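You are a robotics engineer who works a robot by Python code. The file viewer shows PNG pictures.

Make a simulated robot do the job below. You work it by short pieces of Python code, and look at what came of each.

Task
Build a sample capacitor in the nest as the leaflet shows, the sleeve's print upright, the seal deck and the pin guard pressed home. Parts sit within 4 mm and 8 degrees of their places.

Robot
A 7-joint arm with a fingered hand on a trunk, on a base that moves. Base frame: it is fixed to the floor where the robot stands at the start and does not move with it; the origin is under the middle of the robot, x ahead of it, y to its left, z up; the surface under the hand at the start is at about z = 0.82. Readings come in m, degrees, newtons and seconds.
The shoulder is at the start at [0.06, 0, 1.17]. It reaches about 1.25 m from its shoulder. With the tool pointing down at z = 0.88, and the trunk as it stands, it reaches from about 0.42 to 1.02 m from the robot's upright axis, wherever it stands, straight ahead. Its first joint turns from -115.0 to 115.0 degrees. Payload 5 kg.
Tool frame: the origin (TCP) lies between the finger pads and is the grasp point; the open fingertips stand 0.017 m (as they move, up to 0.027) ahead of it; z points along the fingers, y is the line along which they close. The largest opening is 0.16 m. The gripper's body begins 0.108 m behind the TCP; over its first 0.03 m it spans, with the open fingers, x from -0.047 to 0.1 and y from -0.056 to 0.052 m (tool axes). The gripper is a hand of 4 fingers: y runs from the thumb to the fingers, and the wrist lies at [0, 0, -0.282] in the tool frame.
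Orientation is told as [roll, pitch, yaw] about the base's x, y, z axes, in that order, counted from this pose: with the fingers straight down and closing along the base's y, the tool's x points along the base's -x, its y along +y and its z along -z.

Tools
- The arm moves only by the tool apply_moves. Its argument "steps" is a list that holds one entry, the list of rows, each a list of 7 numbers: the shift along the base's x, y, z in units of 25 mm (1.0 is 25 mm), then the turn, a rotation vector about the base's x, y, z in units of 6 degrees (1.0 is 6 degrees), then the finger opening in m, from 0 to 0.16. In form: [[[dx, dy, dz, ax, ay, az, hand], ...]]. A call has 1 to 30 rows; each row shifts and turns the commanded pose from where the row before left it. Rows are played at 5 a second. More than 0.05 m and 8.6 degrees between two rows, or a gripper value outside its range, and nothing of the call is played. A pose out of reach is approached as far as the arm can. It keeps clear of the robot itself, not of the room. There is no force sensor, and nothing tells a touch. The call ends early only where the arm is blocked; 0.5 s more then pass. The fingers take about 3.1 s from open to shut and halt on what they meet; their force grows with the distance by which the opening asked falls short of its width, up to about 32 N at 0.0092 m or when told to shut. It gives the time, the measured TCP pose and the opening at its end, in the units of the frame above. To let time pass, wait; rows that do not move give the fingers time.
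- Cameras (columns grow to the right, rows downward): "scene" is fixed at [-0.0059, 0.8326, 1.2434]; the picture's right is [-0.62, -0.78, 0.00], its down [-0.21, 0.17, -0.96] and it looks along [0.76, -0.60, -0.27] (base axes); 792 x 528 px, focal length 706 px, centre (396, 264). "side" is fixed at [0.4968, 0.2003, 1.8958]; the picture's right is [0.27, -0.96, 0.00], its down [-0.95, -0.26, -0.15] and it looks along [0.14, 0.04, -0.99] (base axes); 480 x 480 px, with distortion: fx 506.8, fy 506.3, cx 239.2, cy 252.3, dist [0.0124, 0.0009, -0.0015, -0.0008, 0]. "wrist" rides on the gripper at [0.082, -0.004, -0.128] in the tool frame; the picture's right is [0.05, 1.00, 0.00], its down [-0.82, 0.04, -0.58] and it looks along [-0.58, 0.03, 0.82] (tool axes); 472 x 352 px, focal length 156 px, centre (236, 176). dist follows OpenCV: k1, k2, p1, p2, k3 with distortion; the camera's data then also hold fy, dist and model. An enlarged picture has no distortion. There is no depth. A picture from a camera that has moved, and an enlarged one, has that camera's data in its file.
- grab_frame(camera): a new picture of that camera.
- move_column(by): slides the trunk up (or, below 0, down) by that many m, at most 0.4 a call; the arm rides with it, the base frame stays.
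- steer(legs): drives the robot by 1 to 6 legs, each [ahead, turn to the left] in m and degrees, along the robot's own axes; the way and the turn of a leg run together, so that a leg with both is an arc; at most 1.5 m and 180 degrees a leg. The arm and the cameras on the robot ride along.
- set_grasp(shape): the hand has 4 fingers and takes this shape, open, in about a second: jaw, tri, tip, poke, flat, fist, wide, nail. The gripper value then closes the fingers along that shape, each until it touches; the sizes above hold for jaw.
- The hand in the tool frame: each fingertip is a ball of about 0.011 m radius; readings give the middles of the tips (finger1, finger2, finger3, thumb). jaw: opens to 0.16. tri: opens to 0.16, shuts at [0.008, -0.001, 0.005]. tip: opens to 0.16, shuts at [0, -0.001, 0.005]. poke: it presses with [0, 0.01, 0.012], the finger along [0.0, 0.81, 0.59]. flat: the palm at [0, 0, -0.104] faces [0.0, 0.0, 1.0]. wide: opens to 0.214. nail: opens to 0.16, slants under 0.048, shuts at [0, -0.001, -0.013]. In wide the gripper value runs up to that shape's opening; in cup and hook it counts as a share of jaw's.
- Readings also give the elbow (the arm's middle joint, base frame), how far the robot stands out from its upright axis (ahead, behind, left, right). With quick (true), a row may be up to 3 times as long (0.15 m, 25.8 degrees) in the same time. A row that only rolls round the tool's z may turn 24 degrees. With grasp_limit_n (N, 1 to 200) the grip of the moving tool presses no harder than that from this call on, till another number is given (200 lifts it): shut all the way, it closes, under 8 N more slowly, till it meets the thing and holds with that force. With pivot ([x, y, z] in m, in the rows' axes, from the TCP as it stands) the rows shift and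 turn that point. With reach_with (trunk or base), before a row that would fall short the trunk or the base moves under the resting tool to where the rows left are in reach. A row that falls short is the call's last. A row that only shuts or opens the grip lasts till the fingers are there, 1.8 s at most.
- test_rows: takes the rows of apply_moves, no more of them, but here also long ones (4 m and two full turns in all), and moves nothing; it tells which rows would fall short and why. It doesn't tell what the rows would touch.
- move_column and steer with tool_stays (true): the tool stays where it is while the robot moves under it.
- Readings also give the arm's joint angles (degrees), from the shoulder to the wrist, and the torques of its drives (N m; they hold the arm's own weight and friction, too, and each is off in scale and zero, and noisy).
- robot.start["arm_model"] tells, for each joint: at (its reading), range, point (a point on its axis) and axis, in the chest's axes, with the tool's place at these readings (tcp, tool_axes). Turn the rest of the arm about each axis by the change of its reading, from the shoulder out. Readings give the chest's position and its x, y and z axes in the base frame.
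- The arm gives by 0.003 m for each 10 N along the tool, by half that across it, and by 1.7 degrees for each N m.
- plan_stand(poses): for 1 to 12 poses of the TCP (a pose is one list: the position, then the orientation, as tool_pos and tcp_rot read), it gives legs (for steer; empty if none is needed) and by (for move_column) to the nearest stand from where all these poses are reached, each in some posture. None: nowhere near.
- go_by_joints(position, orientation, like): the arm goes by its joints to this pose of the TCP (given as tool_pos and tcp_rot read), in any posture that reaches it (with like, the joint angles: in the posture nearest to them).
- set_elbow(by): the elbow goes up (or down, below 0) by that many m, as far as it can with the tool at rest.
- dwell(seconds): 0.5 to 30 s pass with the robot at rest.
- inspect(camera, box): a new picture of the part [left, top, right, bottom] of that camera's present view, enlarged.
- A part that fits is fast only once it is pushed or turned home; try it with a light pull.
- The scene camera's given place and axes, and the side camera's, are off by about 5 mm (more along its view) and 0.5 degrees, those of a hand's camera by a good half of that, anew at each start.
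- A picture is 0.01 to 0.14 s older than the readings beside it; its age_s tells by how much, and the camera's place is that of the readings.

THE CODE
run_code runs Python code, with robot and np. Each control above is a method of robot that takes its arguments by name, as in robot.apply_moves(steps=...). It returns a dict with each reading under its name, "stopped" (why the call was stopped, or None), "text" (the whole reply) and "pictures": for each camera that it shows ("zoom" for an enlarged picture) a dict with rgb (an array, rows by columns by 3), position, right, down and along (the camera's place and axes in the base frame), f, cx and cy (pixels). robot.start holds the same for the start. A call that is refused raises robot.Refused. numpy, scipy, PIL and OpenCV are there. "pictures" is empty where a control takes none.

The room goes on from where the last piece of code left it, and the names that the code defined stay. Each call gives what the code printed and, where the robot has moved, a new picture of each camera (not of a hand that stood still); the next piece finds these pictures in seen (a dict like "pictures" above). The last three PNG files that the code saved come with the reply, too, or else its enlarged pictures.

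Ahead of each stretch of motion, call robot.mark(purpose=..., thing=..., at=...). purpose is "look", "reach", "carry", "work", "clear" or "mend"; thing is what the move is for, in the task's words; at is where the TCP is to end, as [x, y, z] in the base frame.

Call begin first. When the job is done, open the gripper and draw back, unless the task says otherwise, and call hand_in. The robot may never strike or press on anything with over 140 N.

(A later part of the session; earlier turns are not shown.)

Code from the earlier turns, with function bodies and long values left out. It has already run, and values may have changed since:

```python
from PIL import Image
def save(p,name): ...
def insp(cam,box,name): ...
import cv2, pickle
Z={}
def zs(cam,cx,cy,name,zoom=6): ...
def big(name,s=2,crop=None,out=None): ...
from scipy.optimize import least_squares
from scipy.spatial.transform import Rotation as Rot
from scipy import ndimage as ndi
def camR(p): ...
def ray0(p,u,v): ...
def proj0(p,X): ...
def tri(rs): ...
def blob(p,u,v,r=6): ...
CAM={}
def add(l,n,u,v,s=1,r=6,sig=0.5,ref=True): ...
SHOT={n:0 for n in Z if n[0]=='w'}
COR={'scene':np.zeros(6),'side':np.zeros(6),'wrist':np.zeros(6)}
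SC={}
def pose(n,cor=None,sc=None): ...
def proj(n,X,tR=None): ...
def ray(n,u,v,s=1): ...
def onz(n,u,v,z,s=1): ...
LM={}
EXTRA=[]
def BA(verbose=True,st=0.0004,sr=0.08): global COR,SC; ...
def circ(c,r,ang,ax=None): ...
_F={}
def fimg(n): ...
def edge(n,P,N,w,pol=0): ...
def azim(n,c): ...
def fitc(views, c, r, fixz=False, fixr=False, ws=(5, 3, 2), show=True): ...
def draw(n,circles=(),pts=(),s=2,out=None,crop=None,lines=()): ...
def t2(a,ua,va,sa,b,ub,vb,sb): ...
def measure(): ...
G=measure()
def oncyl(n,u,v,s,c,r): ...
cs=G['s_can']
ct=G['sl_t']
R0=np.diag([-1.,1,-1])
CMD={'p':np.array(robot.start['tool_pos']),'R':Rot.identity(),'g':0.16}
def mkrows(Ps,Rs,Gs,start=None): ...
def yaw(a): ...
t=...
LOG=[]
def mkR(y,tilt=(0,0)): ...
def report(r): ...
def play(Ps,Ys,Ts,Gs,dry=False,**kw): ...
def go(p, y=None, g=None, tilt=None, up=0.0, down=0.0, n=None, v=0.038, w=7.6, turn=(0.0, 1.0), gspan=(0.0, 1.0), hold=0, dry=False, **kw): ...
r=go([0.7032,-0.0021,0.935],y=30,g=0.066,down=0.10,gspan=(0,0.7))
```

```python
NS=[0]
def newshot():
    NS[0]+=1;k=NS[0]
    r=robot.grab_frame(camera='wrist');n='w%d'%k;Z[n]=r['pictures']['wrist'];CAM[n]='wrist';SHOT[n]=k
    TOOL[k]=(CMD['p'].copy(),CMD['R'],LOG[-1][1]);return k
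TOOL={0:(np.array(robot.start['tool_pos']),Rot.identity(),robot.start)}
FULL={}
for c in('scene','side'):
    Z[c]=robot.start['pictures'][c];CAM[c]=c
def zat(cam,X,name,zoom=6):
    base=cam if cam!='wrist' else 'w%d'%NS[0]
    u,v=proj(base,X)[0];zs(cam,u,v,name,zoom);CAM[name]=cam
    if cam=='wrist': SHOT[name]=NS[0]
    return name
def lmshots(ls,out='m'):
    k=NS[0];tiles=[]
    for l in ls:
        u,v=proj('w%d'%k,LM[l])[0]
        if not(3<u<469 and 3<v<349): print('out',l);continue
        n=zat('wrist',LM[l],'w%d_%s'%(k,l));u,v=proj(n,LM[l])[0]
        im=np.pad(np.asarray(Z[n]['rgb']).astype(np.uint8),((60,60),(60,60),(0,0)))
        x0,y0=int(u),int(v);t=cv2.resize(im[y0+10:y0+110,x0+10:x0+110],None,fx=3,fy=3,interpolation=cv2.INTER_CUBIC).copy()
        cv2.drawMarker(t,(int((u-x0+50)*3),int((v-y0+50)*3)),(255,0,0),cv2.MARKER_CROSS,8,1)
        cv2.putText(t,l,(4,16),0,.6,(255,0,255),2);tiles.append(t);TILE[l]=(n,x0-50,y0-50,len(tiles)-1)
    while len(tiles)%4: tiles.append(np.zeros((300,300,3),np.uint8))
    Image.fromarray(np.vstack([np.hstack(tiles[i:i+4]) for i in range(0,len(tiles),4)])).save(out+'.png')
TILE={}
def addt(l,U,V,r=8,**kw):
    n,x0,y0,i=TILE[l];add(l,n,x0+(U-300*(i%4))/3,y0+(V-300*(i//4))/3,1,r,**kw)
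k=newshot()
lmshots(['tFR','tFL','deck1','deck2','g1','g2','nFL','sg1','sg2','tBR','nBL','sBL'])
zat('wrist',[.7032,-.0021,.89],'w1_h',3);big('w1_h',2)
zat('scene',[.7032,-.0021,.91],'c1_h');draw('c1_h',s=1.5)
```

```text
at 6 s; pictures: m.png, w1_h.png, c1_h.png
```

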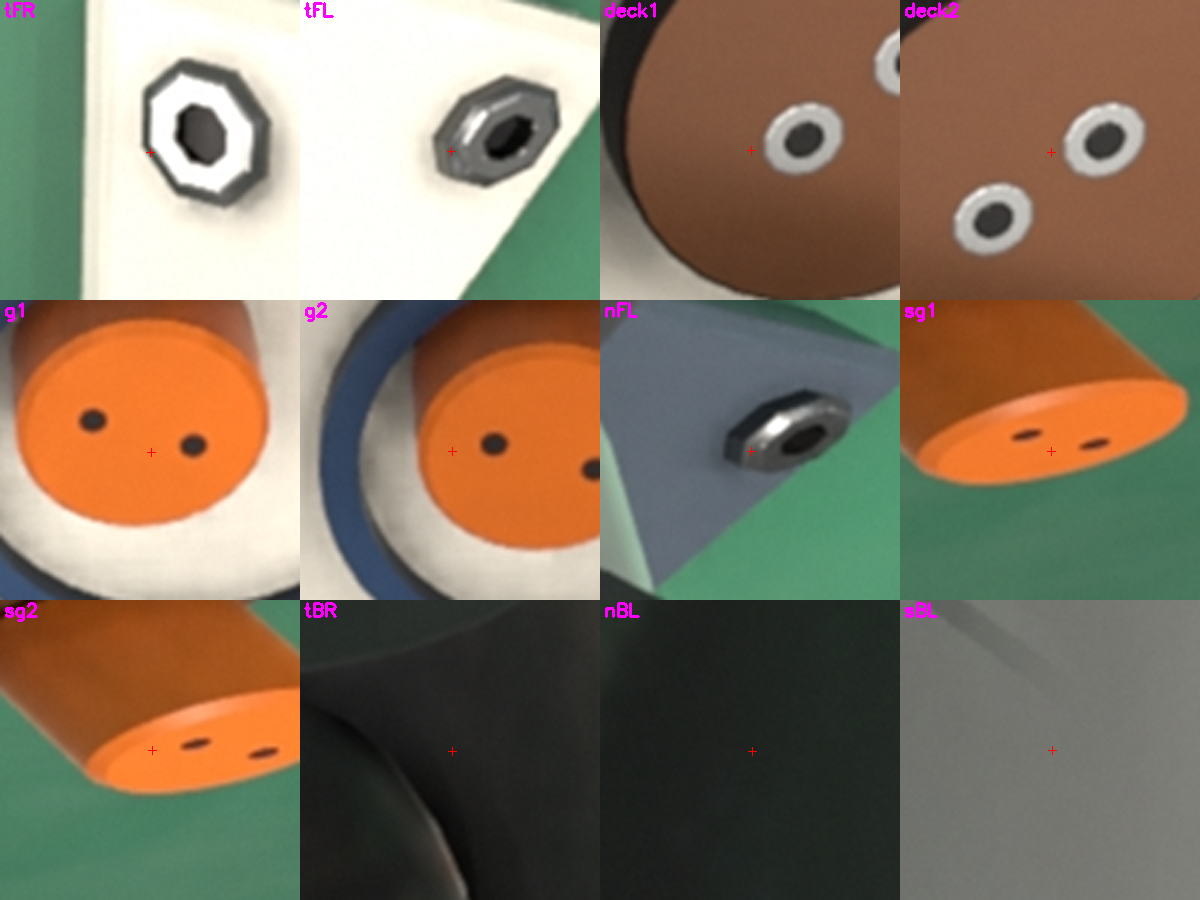

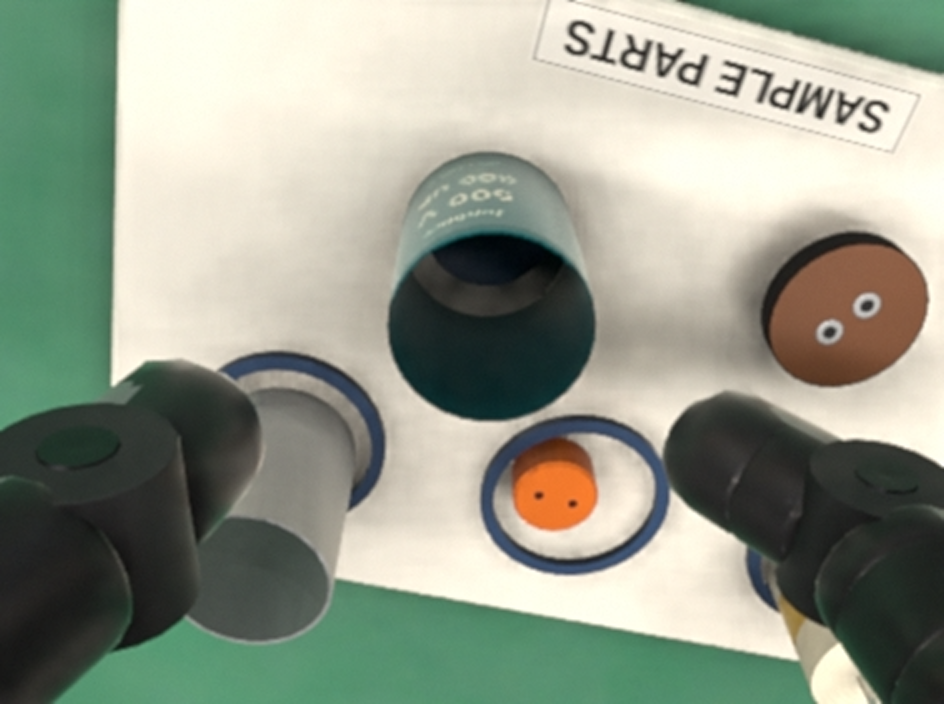

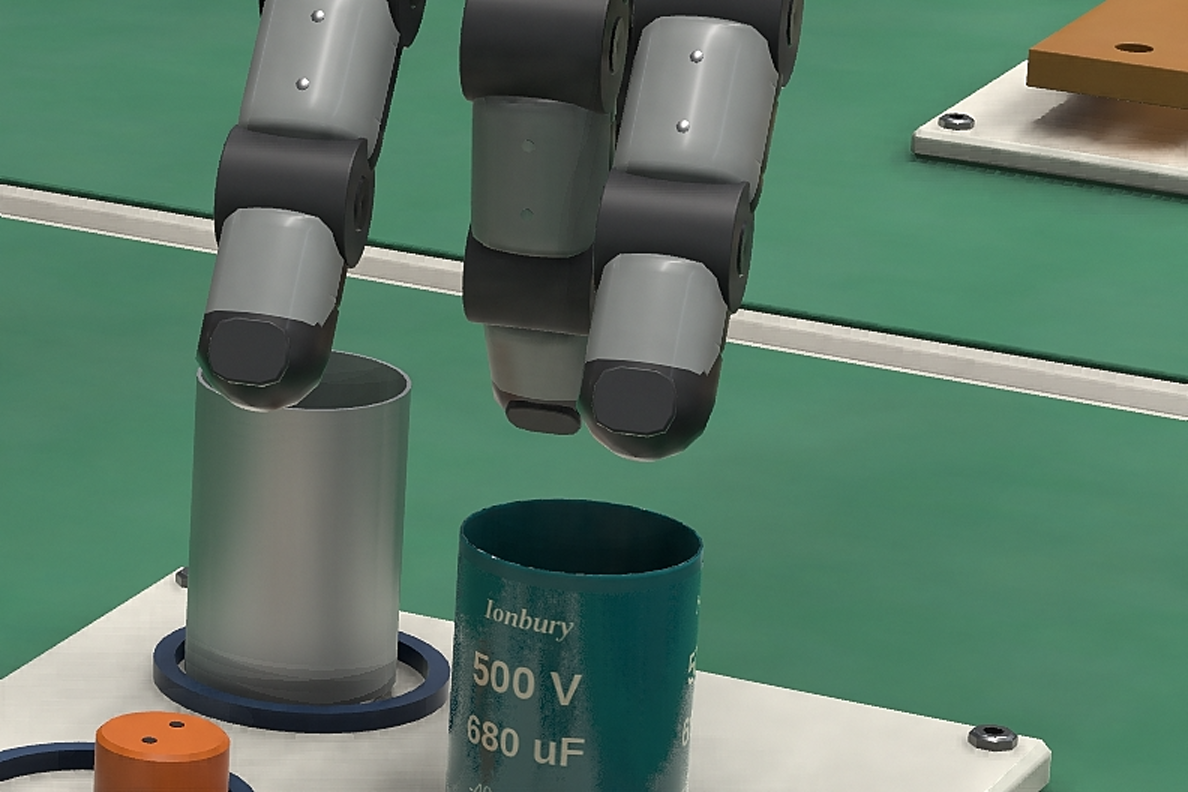

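```python
addt('tFR',201,134,13);addt('tFL',508,138,13,ref=False,sig=1);addt('deck1',804,139,11);addt('deck2',1104,140,11);addt('g1',193,445,8);addt('g2',494,443,8)
addt('nFL',802,439,ref=False,sig=1);addt('sg1',1095,444,ref=False,sig=.7);addt('sg2',196,744,ref=False,sig=.7)
BA(st=0.0006)
for k,n in [(0,'w0N'),(1,'w1')]:
    p,R,r=TOOL[k];Rt=Rot.from_euler('xyz',r['tcp_rot'],degrees=True).as_matrix()@R0
    print('cam in tool (readings)',(Z[n]['position']-np.array(r['tool_pos']))@Rt,Rt.T@camR(Z[n]))
    Rt=R.as_matrix()@R0
    print('cam in tool (cmd)',(Z[n]['position']-p)@Rt)
for a,b in [('nBL','nBR'),('sBL','sBR'),('sBL','sFL'),('tBL','tBR'),('tBL','tFL')]:
    v=LM[b]-LM[a];print(a,b,round(np.linalg.norm(v)*1e3,2),round(np.degrees(np.arctan2(v[1],v[0])),2))
```

```text
cost 4.221018375318095 n 72
scene [ 1.1231 -4.1702  6.045 ] [ 0.1621  0.0146 -0.401 ]
side [ 0.7467  0.7697 -0.1013] [-0.0061 -0.0755 -0.1166]
wrist [ 0.1818 -0.9267  1.3824] [-0.0573 -0.192   0.2053]
shot 0 [-0.1474  0.1096 -0.1983] [-0.0309  0.0134 -0.0004]
shot 1 [ 0.132  -0.035   0.1244] [ 0.0335 -0.0033 -0.027 ]
deck1 [0.6687 0.0773 0.8528] [1.9171 1.6393 2.5073]
deck2 [0.659  0.0797 0.8528] [1.9251 1.6384 2.5073]
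g1 [0.7461 0.0583 0.8465] [1.8673 1.6558 2.5199]
g2 [0.7488 0.0487 0.8465] [1.873  1.6683 2.52  ]
nBL [0.6572 0.3547 0.8359] [1.8104 1.4167 2.5021]
nBR [0.6872 0.2679 0.8359] [1.8107 1.4607 2.502 ]
nFL [0.5705 0.3247 0.8359] [1.9014 1.4681 2.5017]
nFR [0.6005 0.2379 0.8359] [1.8981 1.5107 2.5019]
pin1 [0.7265 0.1492 0.8972] [1.8415 1.5733 2.5407]
pin2 [0.7325 0.1413 0.8975] [1.84   1.5805 2.542 ]
sBL [0.6912 0.5618 0.8359] [1.7926 1.3955 2.5123]
sBR [0.7114 0.5033 0.8359] [1.7682 1.3842 2.5123]
sFL [0.6233 0.5383 0.8359] [1.8264 1.4201 2.5121]
sFR [0.6435 0.4798 0.8359] [1.8019 1.4026 2.5121]
sg1 [0.6714 0.5275 0.9089] [1.7559 1.3812 2.5132]
sg2 [0.6747 0.518  0.9089] [1.7516 1.3781 2.5132]
tBL [0.749  0.1963 0.8339] [1.7996 1.5068 2.5097]
tBR [ 0.8312 -0.0413  0.8339] [1.9335 1.8244 2.5096]
tFL [0.5962 0.1435 0.8339] [1.958  1.5914 2.5089]
tFR [ 0.6784 -0.0941  0.8339] [2.0622 1.8991 2.5099]
cam in tool (readings) [ 0.0824 -0.0057 -0.1262] [[ 0.0518 -0.815  -0.5771]
 [ 0.9987  0.0424  0.0297]
 [ 0.0003 -0.5778  0.8161]]
cam in tool (cmd) [ 0.0824 -0.0057 -0.1262]
cam in tool (readings) [ 0.0827 -0.0049 -0.1267] [[ 0.0521 -0.8156 -0.5762]
 [ 0.9986  0.0426  0.03  ]
 [ 0.0001 -0.577   0.8167]]
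cam in tool (cmd) [ 0.0844 -0.0051 -0.1258]
nBL nBR 91.76 -70.92
sBL sBR 61.89 -70.95
sBL sFL 71.83 -160.91
tBL tBR 251.46 -70.92
tBL tFL 161.66 -160.91
at 6 s; pictures: none, as the robot has not moved
```

```python
CIT=np.array([0.0825,-0.0053,-0.1265]);RIT=R0.T@camR(Z['w0N'])
def toolpose(k,sc=None):
    sc=SC if sc is None else sc
    n='w0N' if k==0 else 'w%d'%k
    R=camR(Z[n]);t=np.array(Z[n]['position'],float)
    if k in sc: t=t+sc[k][:3];R=Rot.from_rotvec(sc[k][3:]).as_matrix()@R
    Rt=R@RIT.T;return t-Rt@CIT,Rt
def tips(k,sc=None):
    t,R=toolpose(k,sc);return np.array(TOOL[k][2]['fingertips'])@R.T+t
def sph(n,c,r=0.011):
    t,_=pose(n);d=c-t;D=np.linalg.norm(d);d/=D
    a=np.cross(d,[0,0,1.]);a/=np.linalg.norm(a);b=np.cross(d,a);an=np.radians(np.arange(0,360,8))
    rr=r*np.sqrt(1-(r/D)**2);return c-d*r*r/D+rr*(np.cos(an)[:,None]*a+np.sin(an)[:,None]*b)
def draws(n,cs,s=2,r=0.011,out=None,circles=()):
    draw(n,circles,s=s,out=out);im=np.array(Image.open((out or n)+'.png'))
    for c in cs:
        for q in proj(n,sph(n,c,r))*s-.5: cv2.circle(im,(int(round(q[0]*16)),int(round(q[1]*16))),18,(255,255,0),-1,cv2.LINE_AA,4)
    Image.fromarray(im).save((out or n)+'.png')
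print(toolpose(1))
draws('w1_h',tips(1));draws('c1_h',tips(1),1.5);draws('c0F',tips(0),1.5)
```

```text
(array([ 0.7018, -0.0028,  0.9345]), array([[-0.8679, -0.4968, -0.0002],
       [-0.4968,  0.8679,  0.0026],
       [-0.0011,  0.0023, -1.    ]]))
at 6 s; pictures: w1_h.png, c1_h.png, c0F.png
```

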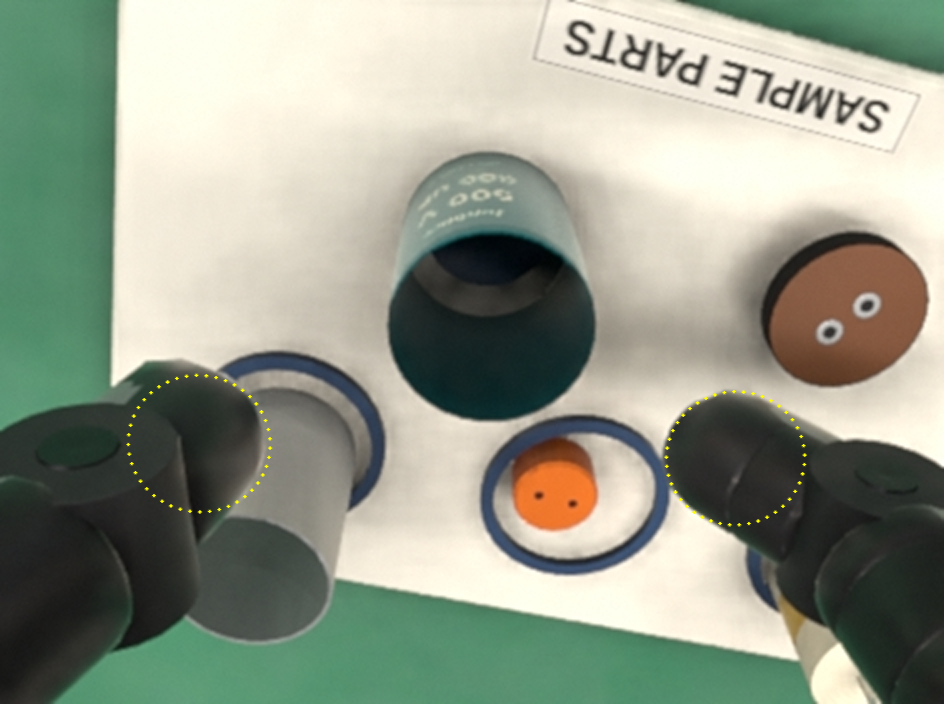

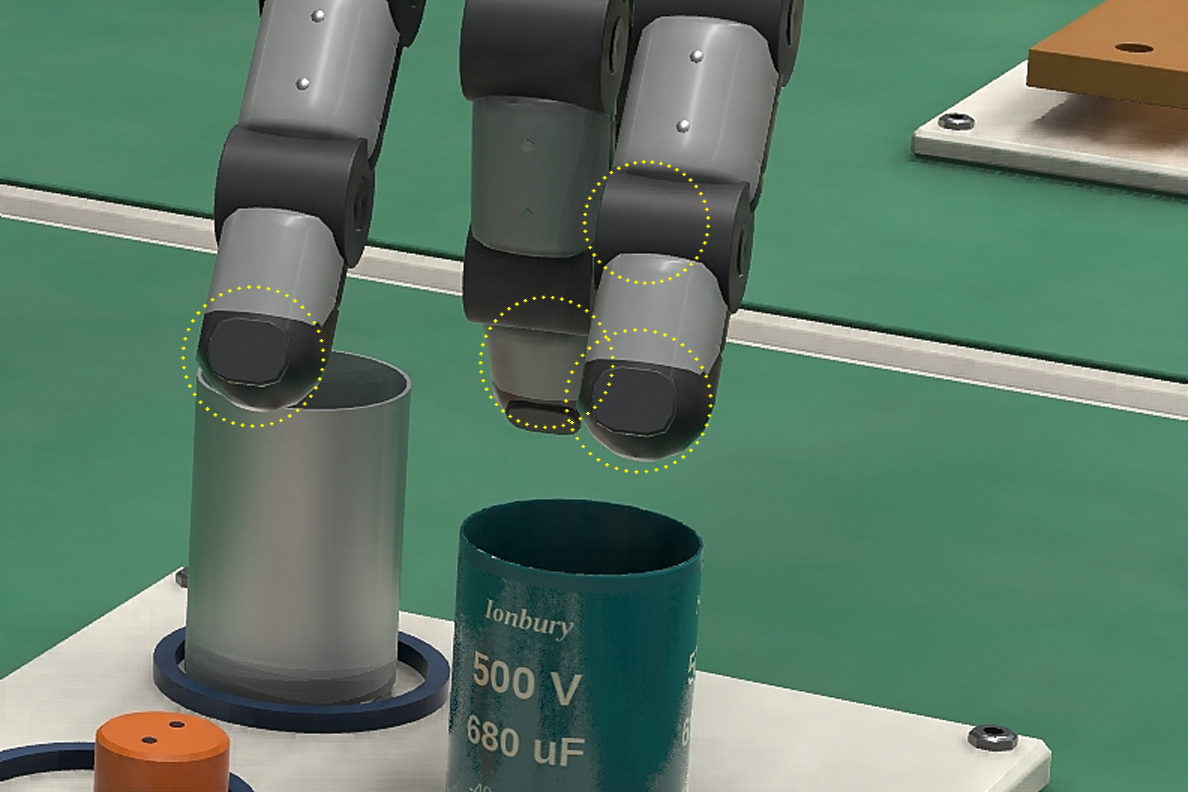

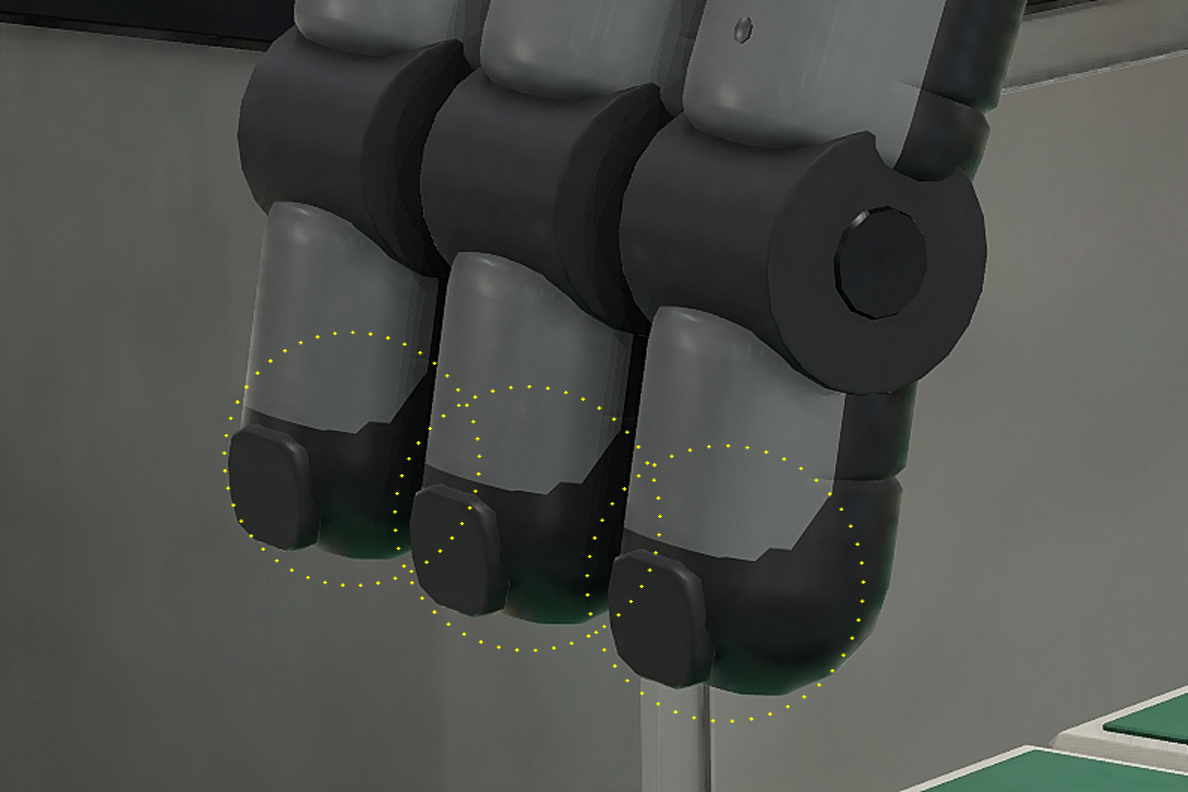

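```python
TIPOBS=[('c0F',0,0,757/1.5,558/1.5,5),('c0F',0,1,557/1.5,492/1.5,5),('c1_h',1,2,266/1.5,341/1.5,3),('c1_h',1,0,650/1.5,390/1.5,3),('w1_h',1,1,735/2,458/2,2),('w1_h',1,3,192/2,434/2,3)]
def tipres(cor,sc,lm):
    return np.concatenate([(proj(n,tips(k,sc)[i],pose(n,cor,sc))[0]-[u,v])/s for n,k,i,u,v,s in TIPOBS])
EXTRA[:]=[tipres]
BA(st=0.0006)
print(tipres(COR,SC,LM))
G=measure()
print(toolpose(1))
for a,b in [('nBL','nBR'),('sBL','sBR'),('sBL','sFL'),('tBL','tBR'),('tBL','tFL')]:
    v=LM[b]-LM[a];print(a,b,round(np.linalg.norm(v)*1e3,2),round(np.degrees(np.arctan2(v[1],v[0])),2))
```

```text
cost 7.086861344124097 n 84
scene [-1.3429 -2.3361  7.7852] [ 0.1497  0.0435 -0.4021]
side [ 0.333  -0.3708  3.1863] [ 0.0117 -0.1052 -0.0909]
wrist [ 0.9909 -0.6699  4.3937] [-0.0614 -0.1753  0.22  ]
shot 0 [-0.3813  0.0898 -0.1289] [-0.0128  0.0139  0.0073]
shot 1 [ 0.3029 -0.076   0.1066] [ 0.0212 -0.0103 -0.0504]
deck1 [0.6701 0.0789 0.8507] [0.7661 0.6955 0.669 ]
deck2 [0.6604 0.0813 0.8507] [0.7624 0.6895 0.6689]
g1 [0.7473 0.0598 0.8444] [0.8135 0.7558 0.6995]
g2 [0.75   0.0502 0.8444] [0.822  0.7652 0.6996]
nBL [0.6588 0.356  0.8339] [0.7417 0.6291 0.6663]
nBR [0.6887 0.2693 0.8339] [0.7413 0.6465 0.6664]
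nFL [0.5721 0.326  0.8339] [0.7089 0.5973 0.6658]
nFR [0.602  0.2394 0.8339] [0.7076 0.6087 0.6659]
pin1 [0.7279 0.1506 0.8951] [0.8326 0.7642 0.7458]
pin2 [0.7339 0.1428 0.8954] [0.8342 0.7698 0.7486]
sBL [0.6927 0.5629 0.8339] [0.9197 0.7902 0.6944]
sBR [0.7129 0.5045 0.8339] [0.8575 0.7542 0.6943]
sFL [0.6249 0.5395 0.8339] [0.8326 0.7389 0.6938]
sFR [0.6451 0.481  0.8339] [0.7951 0.6941 0.6935]
sg1 [0.673  0.5286 0.9068] [0.8187 0.7381 0.6421]
sg2 [0.6762 0.5192 0.9068] [0.812  0.7312 0.642 ]
tBL [0.7503 0.1978 0.8319] [0.7818 0.6914 0.6849]
tBR [ 0.8323 -0.0397  0.8319] [0.9813 0.9417 0.6851]
tFL [0.5977 0.145  0.8319] [0.7343 0.6364 0.6834]
tFR [ 0.6797 -0.0924  0.8319] [0.9197 0.8882 0.6856]
[-0.5228 -0.0164 -0.4985  0.2328  0.0527  0.6062  0.4942 -0.4492 -0.23   -0.5029 -0.3782  1.2064]
nest_o c [0.6304 0.2977 0.8534] dia 63.67 med res 0.08 242
nest_ch c [0.6304 0.2977 0.8534] dia 48.08 med res 0.09 242
nest_i c [0.6304 0.2977 0.8514] dia 44.04 med res 0.09 169
nest_fl c [0.631  0.2981 0.831 ] dia 44.04 med res 0.13 49
nest_b c [0.6308 0.2979 0.8299] dia 63.67 med res 0.70 74
sl_t c [0.7011 0.0012 0.883 ] dia 41.77 med res 0.12 122
sl_b c [0.7011 0.0013 0.8295] dia 42.42 med res 0.10 90
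can_t c [ 0.7825 -0.0135  0.8889] dia 39.41 med res 0.18 116
can_ti c [ 0.7826 -0.0136  0.8893] dia 38.03 med res 0.06 169
can_b c [ 0.7834 -0.0143  0.8282] dia 40.10 med res 0.08 58
w_t c [0.7311 0.1464 0.8783] dia 35.86 med res 0.16 230
w_b c [0.7313 0.1463 0.8298] dia 35.86 med res 0.11 76
d_t c [0.6653 0.0801 0.8503] dia 37.27 med res 0.08 101
d_b c [0.6655 0.08   0.8422] dia 37.27 med res 0.15 73
g_b c [0.7473 0.0566 0.8298] dia 19.59 med res 0.40 83
ring_o c [0.7523 0.066  0.8334] dia 56.27 med res 0.35 165
ring_i c [0.7523 0.066  0.8334] dia 47.06 med res 0.28 85
s_can c [0.6746 0.5239 0.8912] dia 39.86 med res 0.10 182
s_sl c [0.6745 0.5239 0.8851] dia 40.93 med res 0.21 103
(array([ 0.702 , -0.0029,  0.9345]), array([[-0.8681, -0.4964, -0.0001],
       [-0.4964,  0.8681,  0.0023],
       [-0.0011,  0.0021, -1.    ]]))
nBL nBR 91.68 -70.94
sBL sBR 61.84 -70.93
sBL sFL 71.74 -160.93
tBL tBR 251.19 -70.95
tBL tFL 161.5 -160.93
at 6 s; pictures: none, as the robot has not moved
```

```python
OFF=np.array([0.0012,0.0008,0.0005])   # commanded minus real
def tcp_for(c,y,z):  # pinch middle over c, ball centres at height z
    d=yaw(y).apply([0,1.,0])
    return np.array([c[0],c[1],z+0.005])+0.001*d+OFF
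p=tcp_for(G['sl_t'],30,0.871)
robot.mark(purpose='reach',thing='sleeve',at=p.tolist())
r=go(p,g=0.056,down=0.03,n=6)
def grip(g,n=1,**kw):
    return play([CMD['p']]*n,[CMD['yaw']]*n,[CMD['tilt']]*n,[g]*n,**kw)
r=grip(0.0,grasp_limit_n=8)
k=newshot()
zat('wrist',[.7011,.0012,.87],'w2_h',3);draws('w2_h',tips(2),circles=[G['sl_t'],G['sl_b']])
zat('scene',[.7011,.0012,.865],'c2_h');draws('c2_h',tips(2),1.5,circles=[G['sl_t'],G['sl_b']])
```

```text
rows 6 max step mm 13.1 deg 0.0
t 7.4 stopped None cmd [0.7018 0.0029 0.8765] 30.0 [0. 0.] 
 meas [0.7012, 0.0016, 0.8742] [0.1, -0.1, 29.8] gap 0.0555 
 tips [[0.0305, 0.1247, -0.0148], [0.0004, 0.0377, 0.0059], [-0.0304, 0.1254, -0.0147], [0.0004, -0.0407, 0.004]] 
 q [10.5, 41.4, 13.7, 107.0, -16.2, 33.5, -106.3] tq [2.2, -40.86, 3.79, -8.56, -0.42, -0.04, 0.33] chest [0.0005, 0.0, 1.1703]
rows 1 max step mm 0.0 deg 0.0
t 8.9 stopped None cmd [0.7018 0.0029 0.8765] 30.0 [0. 0.] 
 meas [0.7013, 0.0016, 0.8743] [0.1, -0.1, 29.8] gap 0.0398 
 tips [[0.0292, 0.1109, -0.0036], [0.0005, 0.0289, 0.0065], [-0.0309, 0.114, -0.0071], [-0.0002, -0.0329, 0.0037]] 
 q [10.5, 41.3, 13.7, 107.0, -16.2, 33.5, -106.3] tq [2.07, -41.0, 4.14, -9.12, -0.45, 0.04, 0.32] chest [0.0006, 0.0001, 1.1703]
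at 9 s; pictures: scene, wrist, side, w2_h.png, c2_h.png
```

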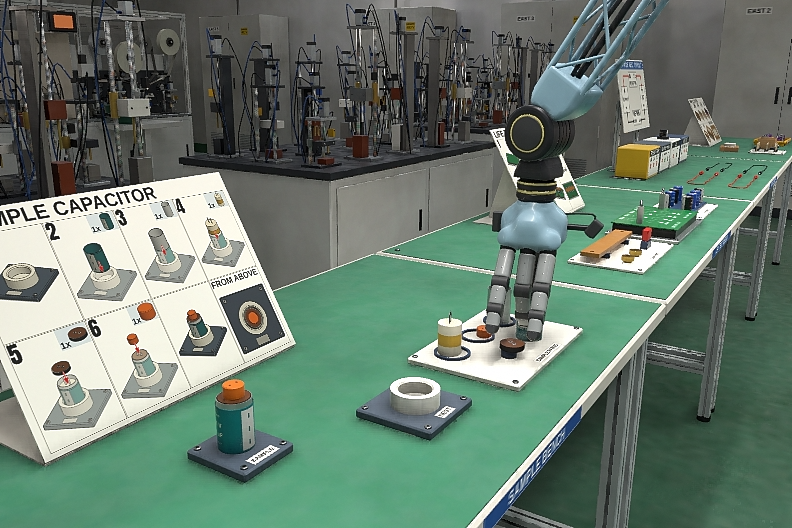

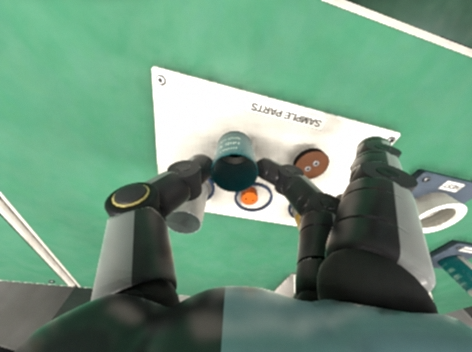

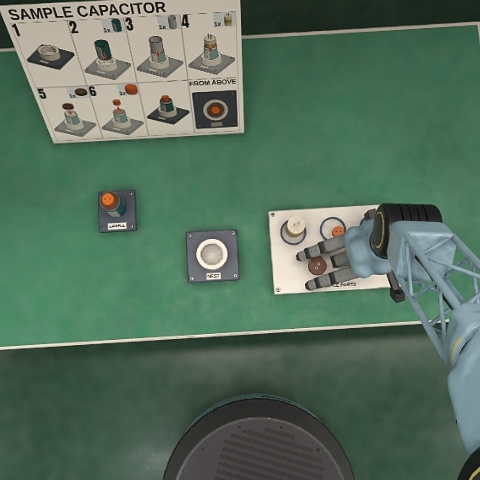

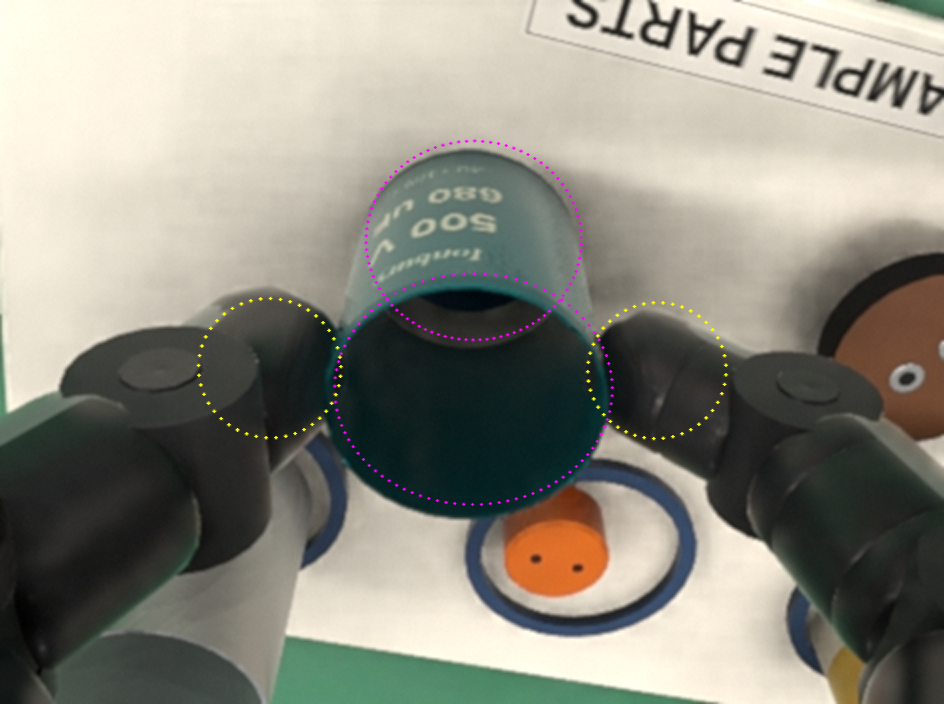

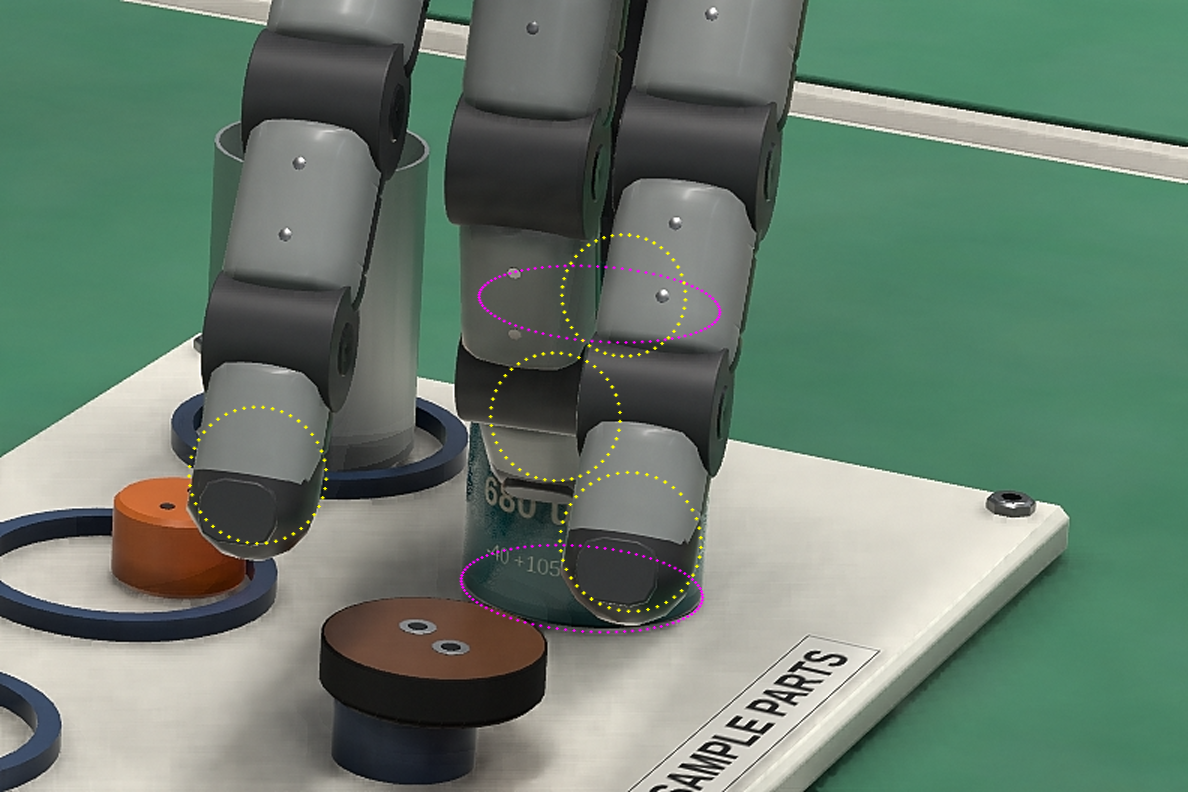

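```python
def autolm(ls,r=9,out='m',tol=8):
    # zoom on each landmark and accept the dark hole near the prediction
    lmshots(ls,out)
lmshots(['tFR','tFL','deck1','deck2','g1','g2','nFR','nFL'])
zat('wrist',tips(2)[[1,3]].mean(0),'w2_s',5);big('w2_s')
pn=tcp_for(G['nest_o'],-116.6,0.871+0.030)
go(pn,y=-116.6,up=0.10,down=0.06,turn=(0.1,0.95),n=28,dry=True)
```

```text
out nFL
rows 28 max step mm 17.6 deg 7.2
[[   0.7018    0.0029    0.8778   30.        0.    ]
 [   0.7018    0.0029    0.8815   30.        0.    ]
 [   0.7018    0.003     0.8878   29.9594    0.    ]
 [   0.7016    0.0038    0.8965   28.5385    0.    ]
 [   0.701     0.0065    0.9075   25.0877    0.    ]
 [   0.6994    0.0131    0.9194   19.607     0.    ]
 [   0.6967    0.0248    0.9303   12.4993    0.    ]
 [   0.6931    0.0399    0.9386    5.2526    0.    ]
 [   0.6893    0.056     0.9444   -1.994     0.    ]
 [   0.6854    0.0727    0.9486   -9.2407    0.    ]
 [   0.6815    0.0895    0.9517  -16.4873    0.    ]
 [   0.6775    0.1065    0.9539  -23.734     0.    ]
 [   0.6735    0.1235    0.9554  -30.9807    0.    ]
 [   0.6695    0.1406    0.9563  -38.2273    0.    ]
 [   0.6655    0.1577    0.9566  -45.474     0.    ]
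 [   0.6614    0.1748    0.9563  -52.7207    0.    ]
 [   0.6574    0.1919    0.9556  -59.9673    0.    ]
 [   0.6534    0.209     0.9543  -67.214     0.    ]
 [   0.6494    0.226     0.9523  -74.4607    0.    ]
 [   0.6454    0.2429    0.9495  -81.7073    0.    ]
 [   0.6415    0.2596    0.9456  -88.954     0.    ]
 [   0.638     0.2746    0.9404  -96.2006    0.    ]
 [   0.6352    0.2864    0.9338 -103.4473    0.    ]
 [   0.6334    0.2941    0.9259 -109.739     0.    ]
 [   0.6326    0.2973    0.9178 -114.0018    0.    ]
 [   0.6325    0.298     0.9115 -116.2346    0.    ]
 [   0.6325    0.298     0.9078 -116.6       0.    ]
 [   0.6325    0.298     0.9065 -116.6       0.    ]]
at 9 s; pictures: m.png, w2_s.png
```

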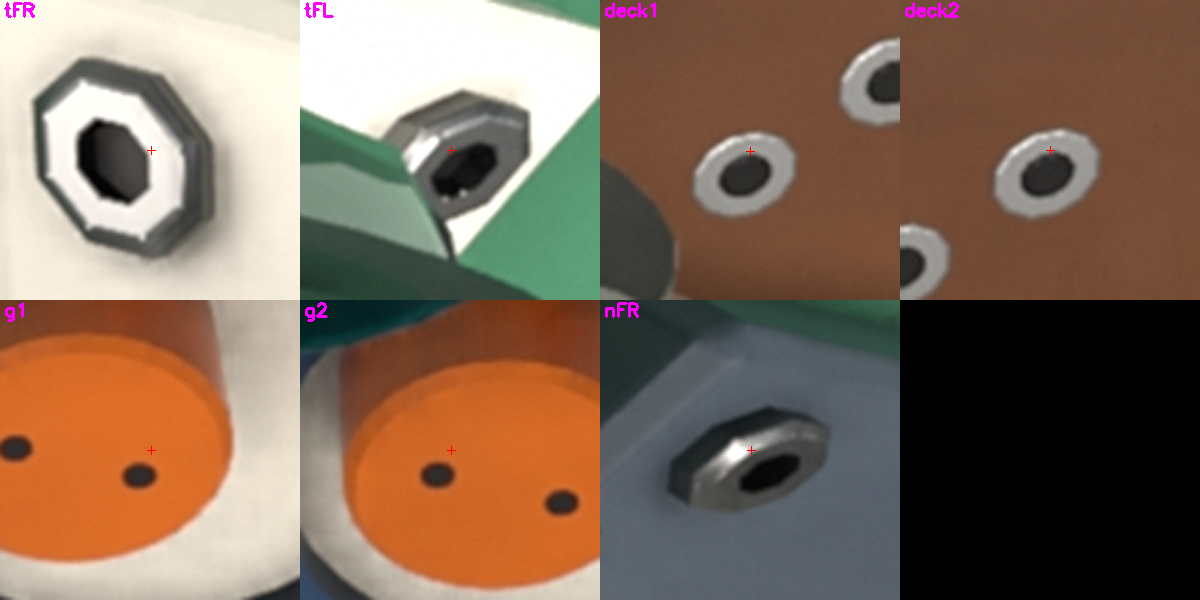

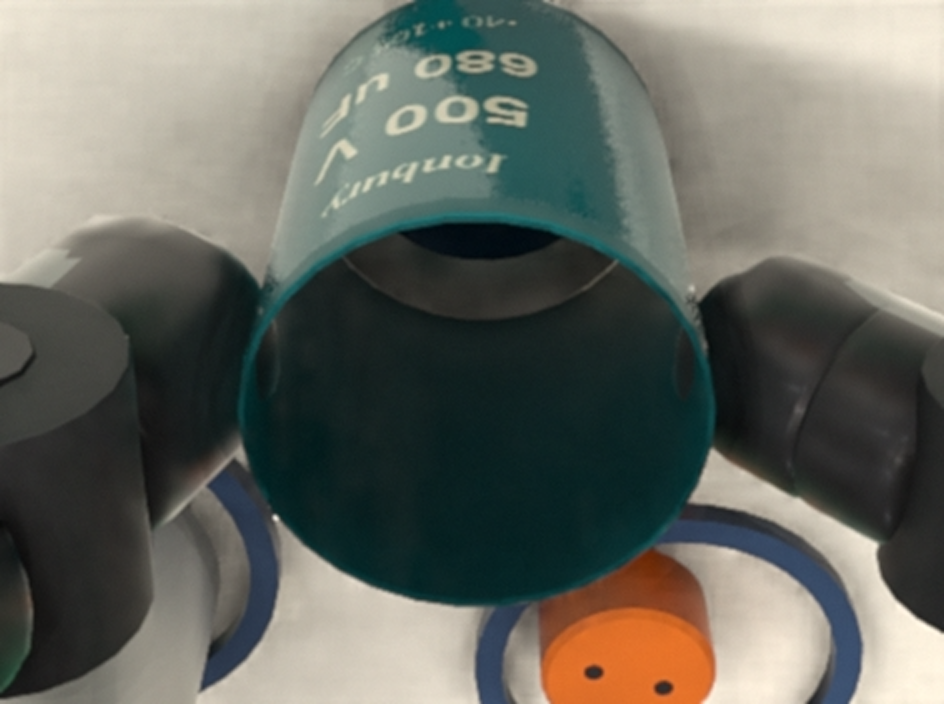

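```python
addt('tFR',114,161,ref=False,sig=1);addt('tFL',465,169,ref=False,sig=1.2);addt('deck1',745,175,13);addt('deck2',1047,173,13);addt('g1',139,475,9);addt('g2',437,474,9);addt('nFR',769,472,ref=False,sig=1)
BA(verbose=False,st=0.001);print(SC,COR)
from math import comb
def go(p,y=None,g=None,tilt=None,up=0.,down=0.,up0=0.,down0=0.,n=None,v=0.038,w=7.6,turn=(0.,1.),gspan=(0.,1.),hold=0,dry=False,**kw):
    p0=CMD['p'];p=np.array(p,float);y=CMD['yaw'] if y is None else y;g=CMD['g'] if g is None else g
    tilt=CMD['tilt'] if tilt is None else np.array(tilt,float)
    ez=np.array([0,0,1.]);a=p0+ez*up0;b=p+ez*down0
    C=[a]+([a+ez*up*.6,a+ez*up] if up else [])+([b+ez*down,b+ez*down*.6] if down else [])+[b]
    u=np.linspace(0,1,400)[:,None];k=len(C)-1
    B=np.vstack([p0,sum(comb(k,i)*u**i*(1-u)**(k-i)*C[i] for i in range(k+1)),p])
    L=np.r_[0,np.cumsum(np.linalg.norm(np.diff(B,axis=0),axis=1)+1e-9)]
    def prof(t,a=0.25):
        t=np.clip(t,0,1);vm=1/(1-a)
        return np.where(t<a,vm*t*t/(2*a),np.where(t>1-a,1-vm*(1-t)**2/(2*a),vm*(t-a/2)))
    if n is None: n=int(np.ceil(max(L[-1]/v/0.75,abs(y-CMD['yaw'])/w/0.85/(turn[1]-turn[0]),2)))
    t=np.arange(1,n+1)/n;s=prof(t)*L[-1]
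    Ps=np.stack([np.interp(s,L,B[:,i]) for i in range(3)],1);Ps[-1]=p
    f=prof((t-turn[0])/(turn[1]-turn[0]),0.15)
    Ys=CMD['yaw']+f*(y-CMD['yaw']);Ts=CMD['tilt']+f[:,None]*(tilt-CMD['tilt'])
    Gs=CMD['g']+np.clip((t-gspan[0])/(gspan[1]-gspan[0]),0,1)*(g-CMD['g'])
    Ps,Ys,Ts,Gs=[list(a)+[a[-1]]*hold for a in (Ps,Ys,Ts,Gs)]
    return play(Ps,Ys,Ts,Gs,dry=dry,**kw)
pn=tcp_for(G['nest_o'],-116.6,0.871+0.030)
robot.mark(purpose='carry',thing='sleeve',at=(pn-[0,0,.028]).tolist())
r=go(pn,y=-116.6,up0=0.035,up=0.055,down=0.045,down0=0.008,turn=(0.17,0.95),n=30)
k=newshot();lmshots(['nFL','nFR','nBL','nBR','tFL','tBL','pin1','deck1'])
zat('wrist',[.6304,.2977,.88],'w3_h',3.5);draws('w3_h',tips(3),circles=[G['nest_o']])
zat('scene',[.6304,.2977,.868],'c3_h');draw('c3_h',s=1.5)
```

```text
{0: array([-0.0006, -0.0001,  0.0004, -0.0001, -0.0001,  0.0001]), 1: array([ 0.0008, -0.0004,  0.0009,  0.0005, -0.    , -0.0007]), 2: array([-0.0003,  0.0005, -0.0016, -0.0004,  0.    , -0.0001])} {'scene': array([-0.0006, -0.0027,  0.0075,  0.003 , -0.0001, -0.0072]), 'side': array([ 0.0003, -0.0004,  0.0021,  0.0006, -0.0015, -0.0026]), 'wrist': array([ 0.001 , -0.0007,  0.0044, -0.0014, -0.003 ,  0.0029])}
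rows 30 max step mm 16.9 deg 7.4
t 15.3 stopped None cmd [0.6325 0.298  0.9065] -116.6 [0. 0.] 
 meas [0.63, 0.2969, 0.9045] [-0.1, 0.0, -116.4] gap 0.0398 
 tips [[0.0296, 0.0991, 0.0024], [0.0005, 0.0289, 0.0065], [-0.0301, 0.0982, 0.0029], [-0.0002, -0.0329, 0.0037]] 
 q [-41.3, 39.4, -18.1, 106.7, 19.3, 37.0, 38.0] tq [2.07, -40.07, -2.85, -9.96, -0.46, -0.15, 0.27] chest [0.001, 0.0001, 1.1702]
at 15 s; pictures: scene, wrist, side, m.png, w3_h.png, c3_h.png
```

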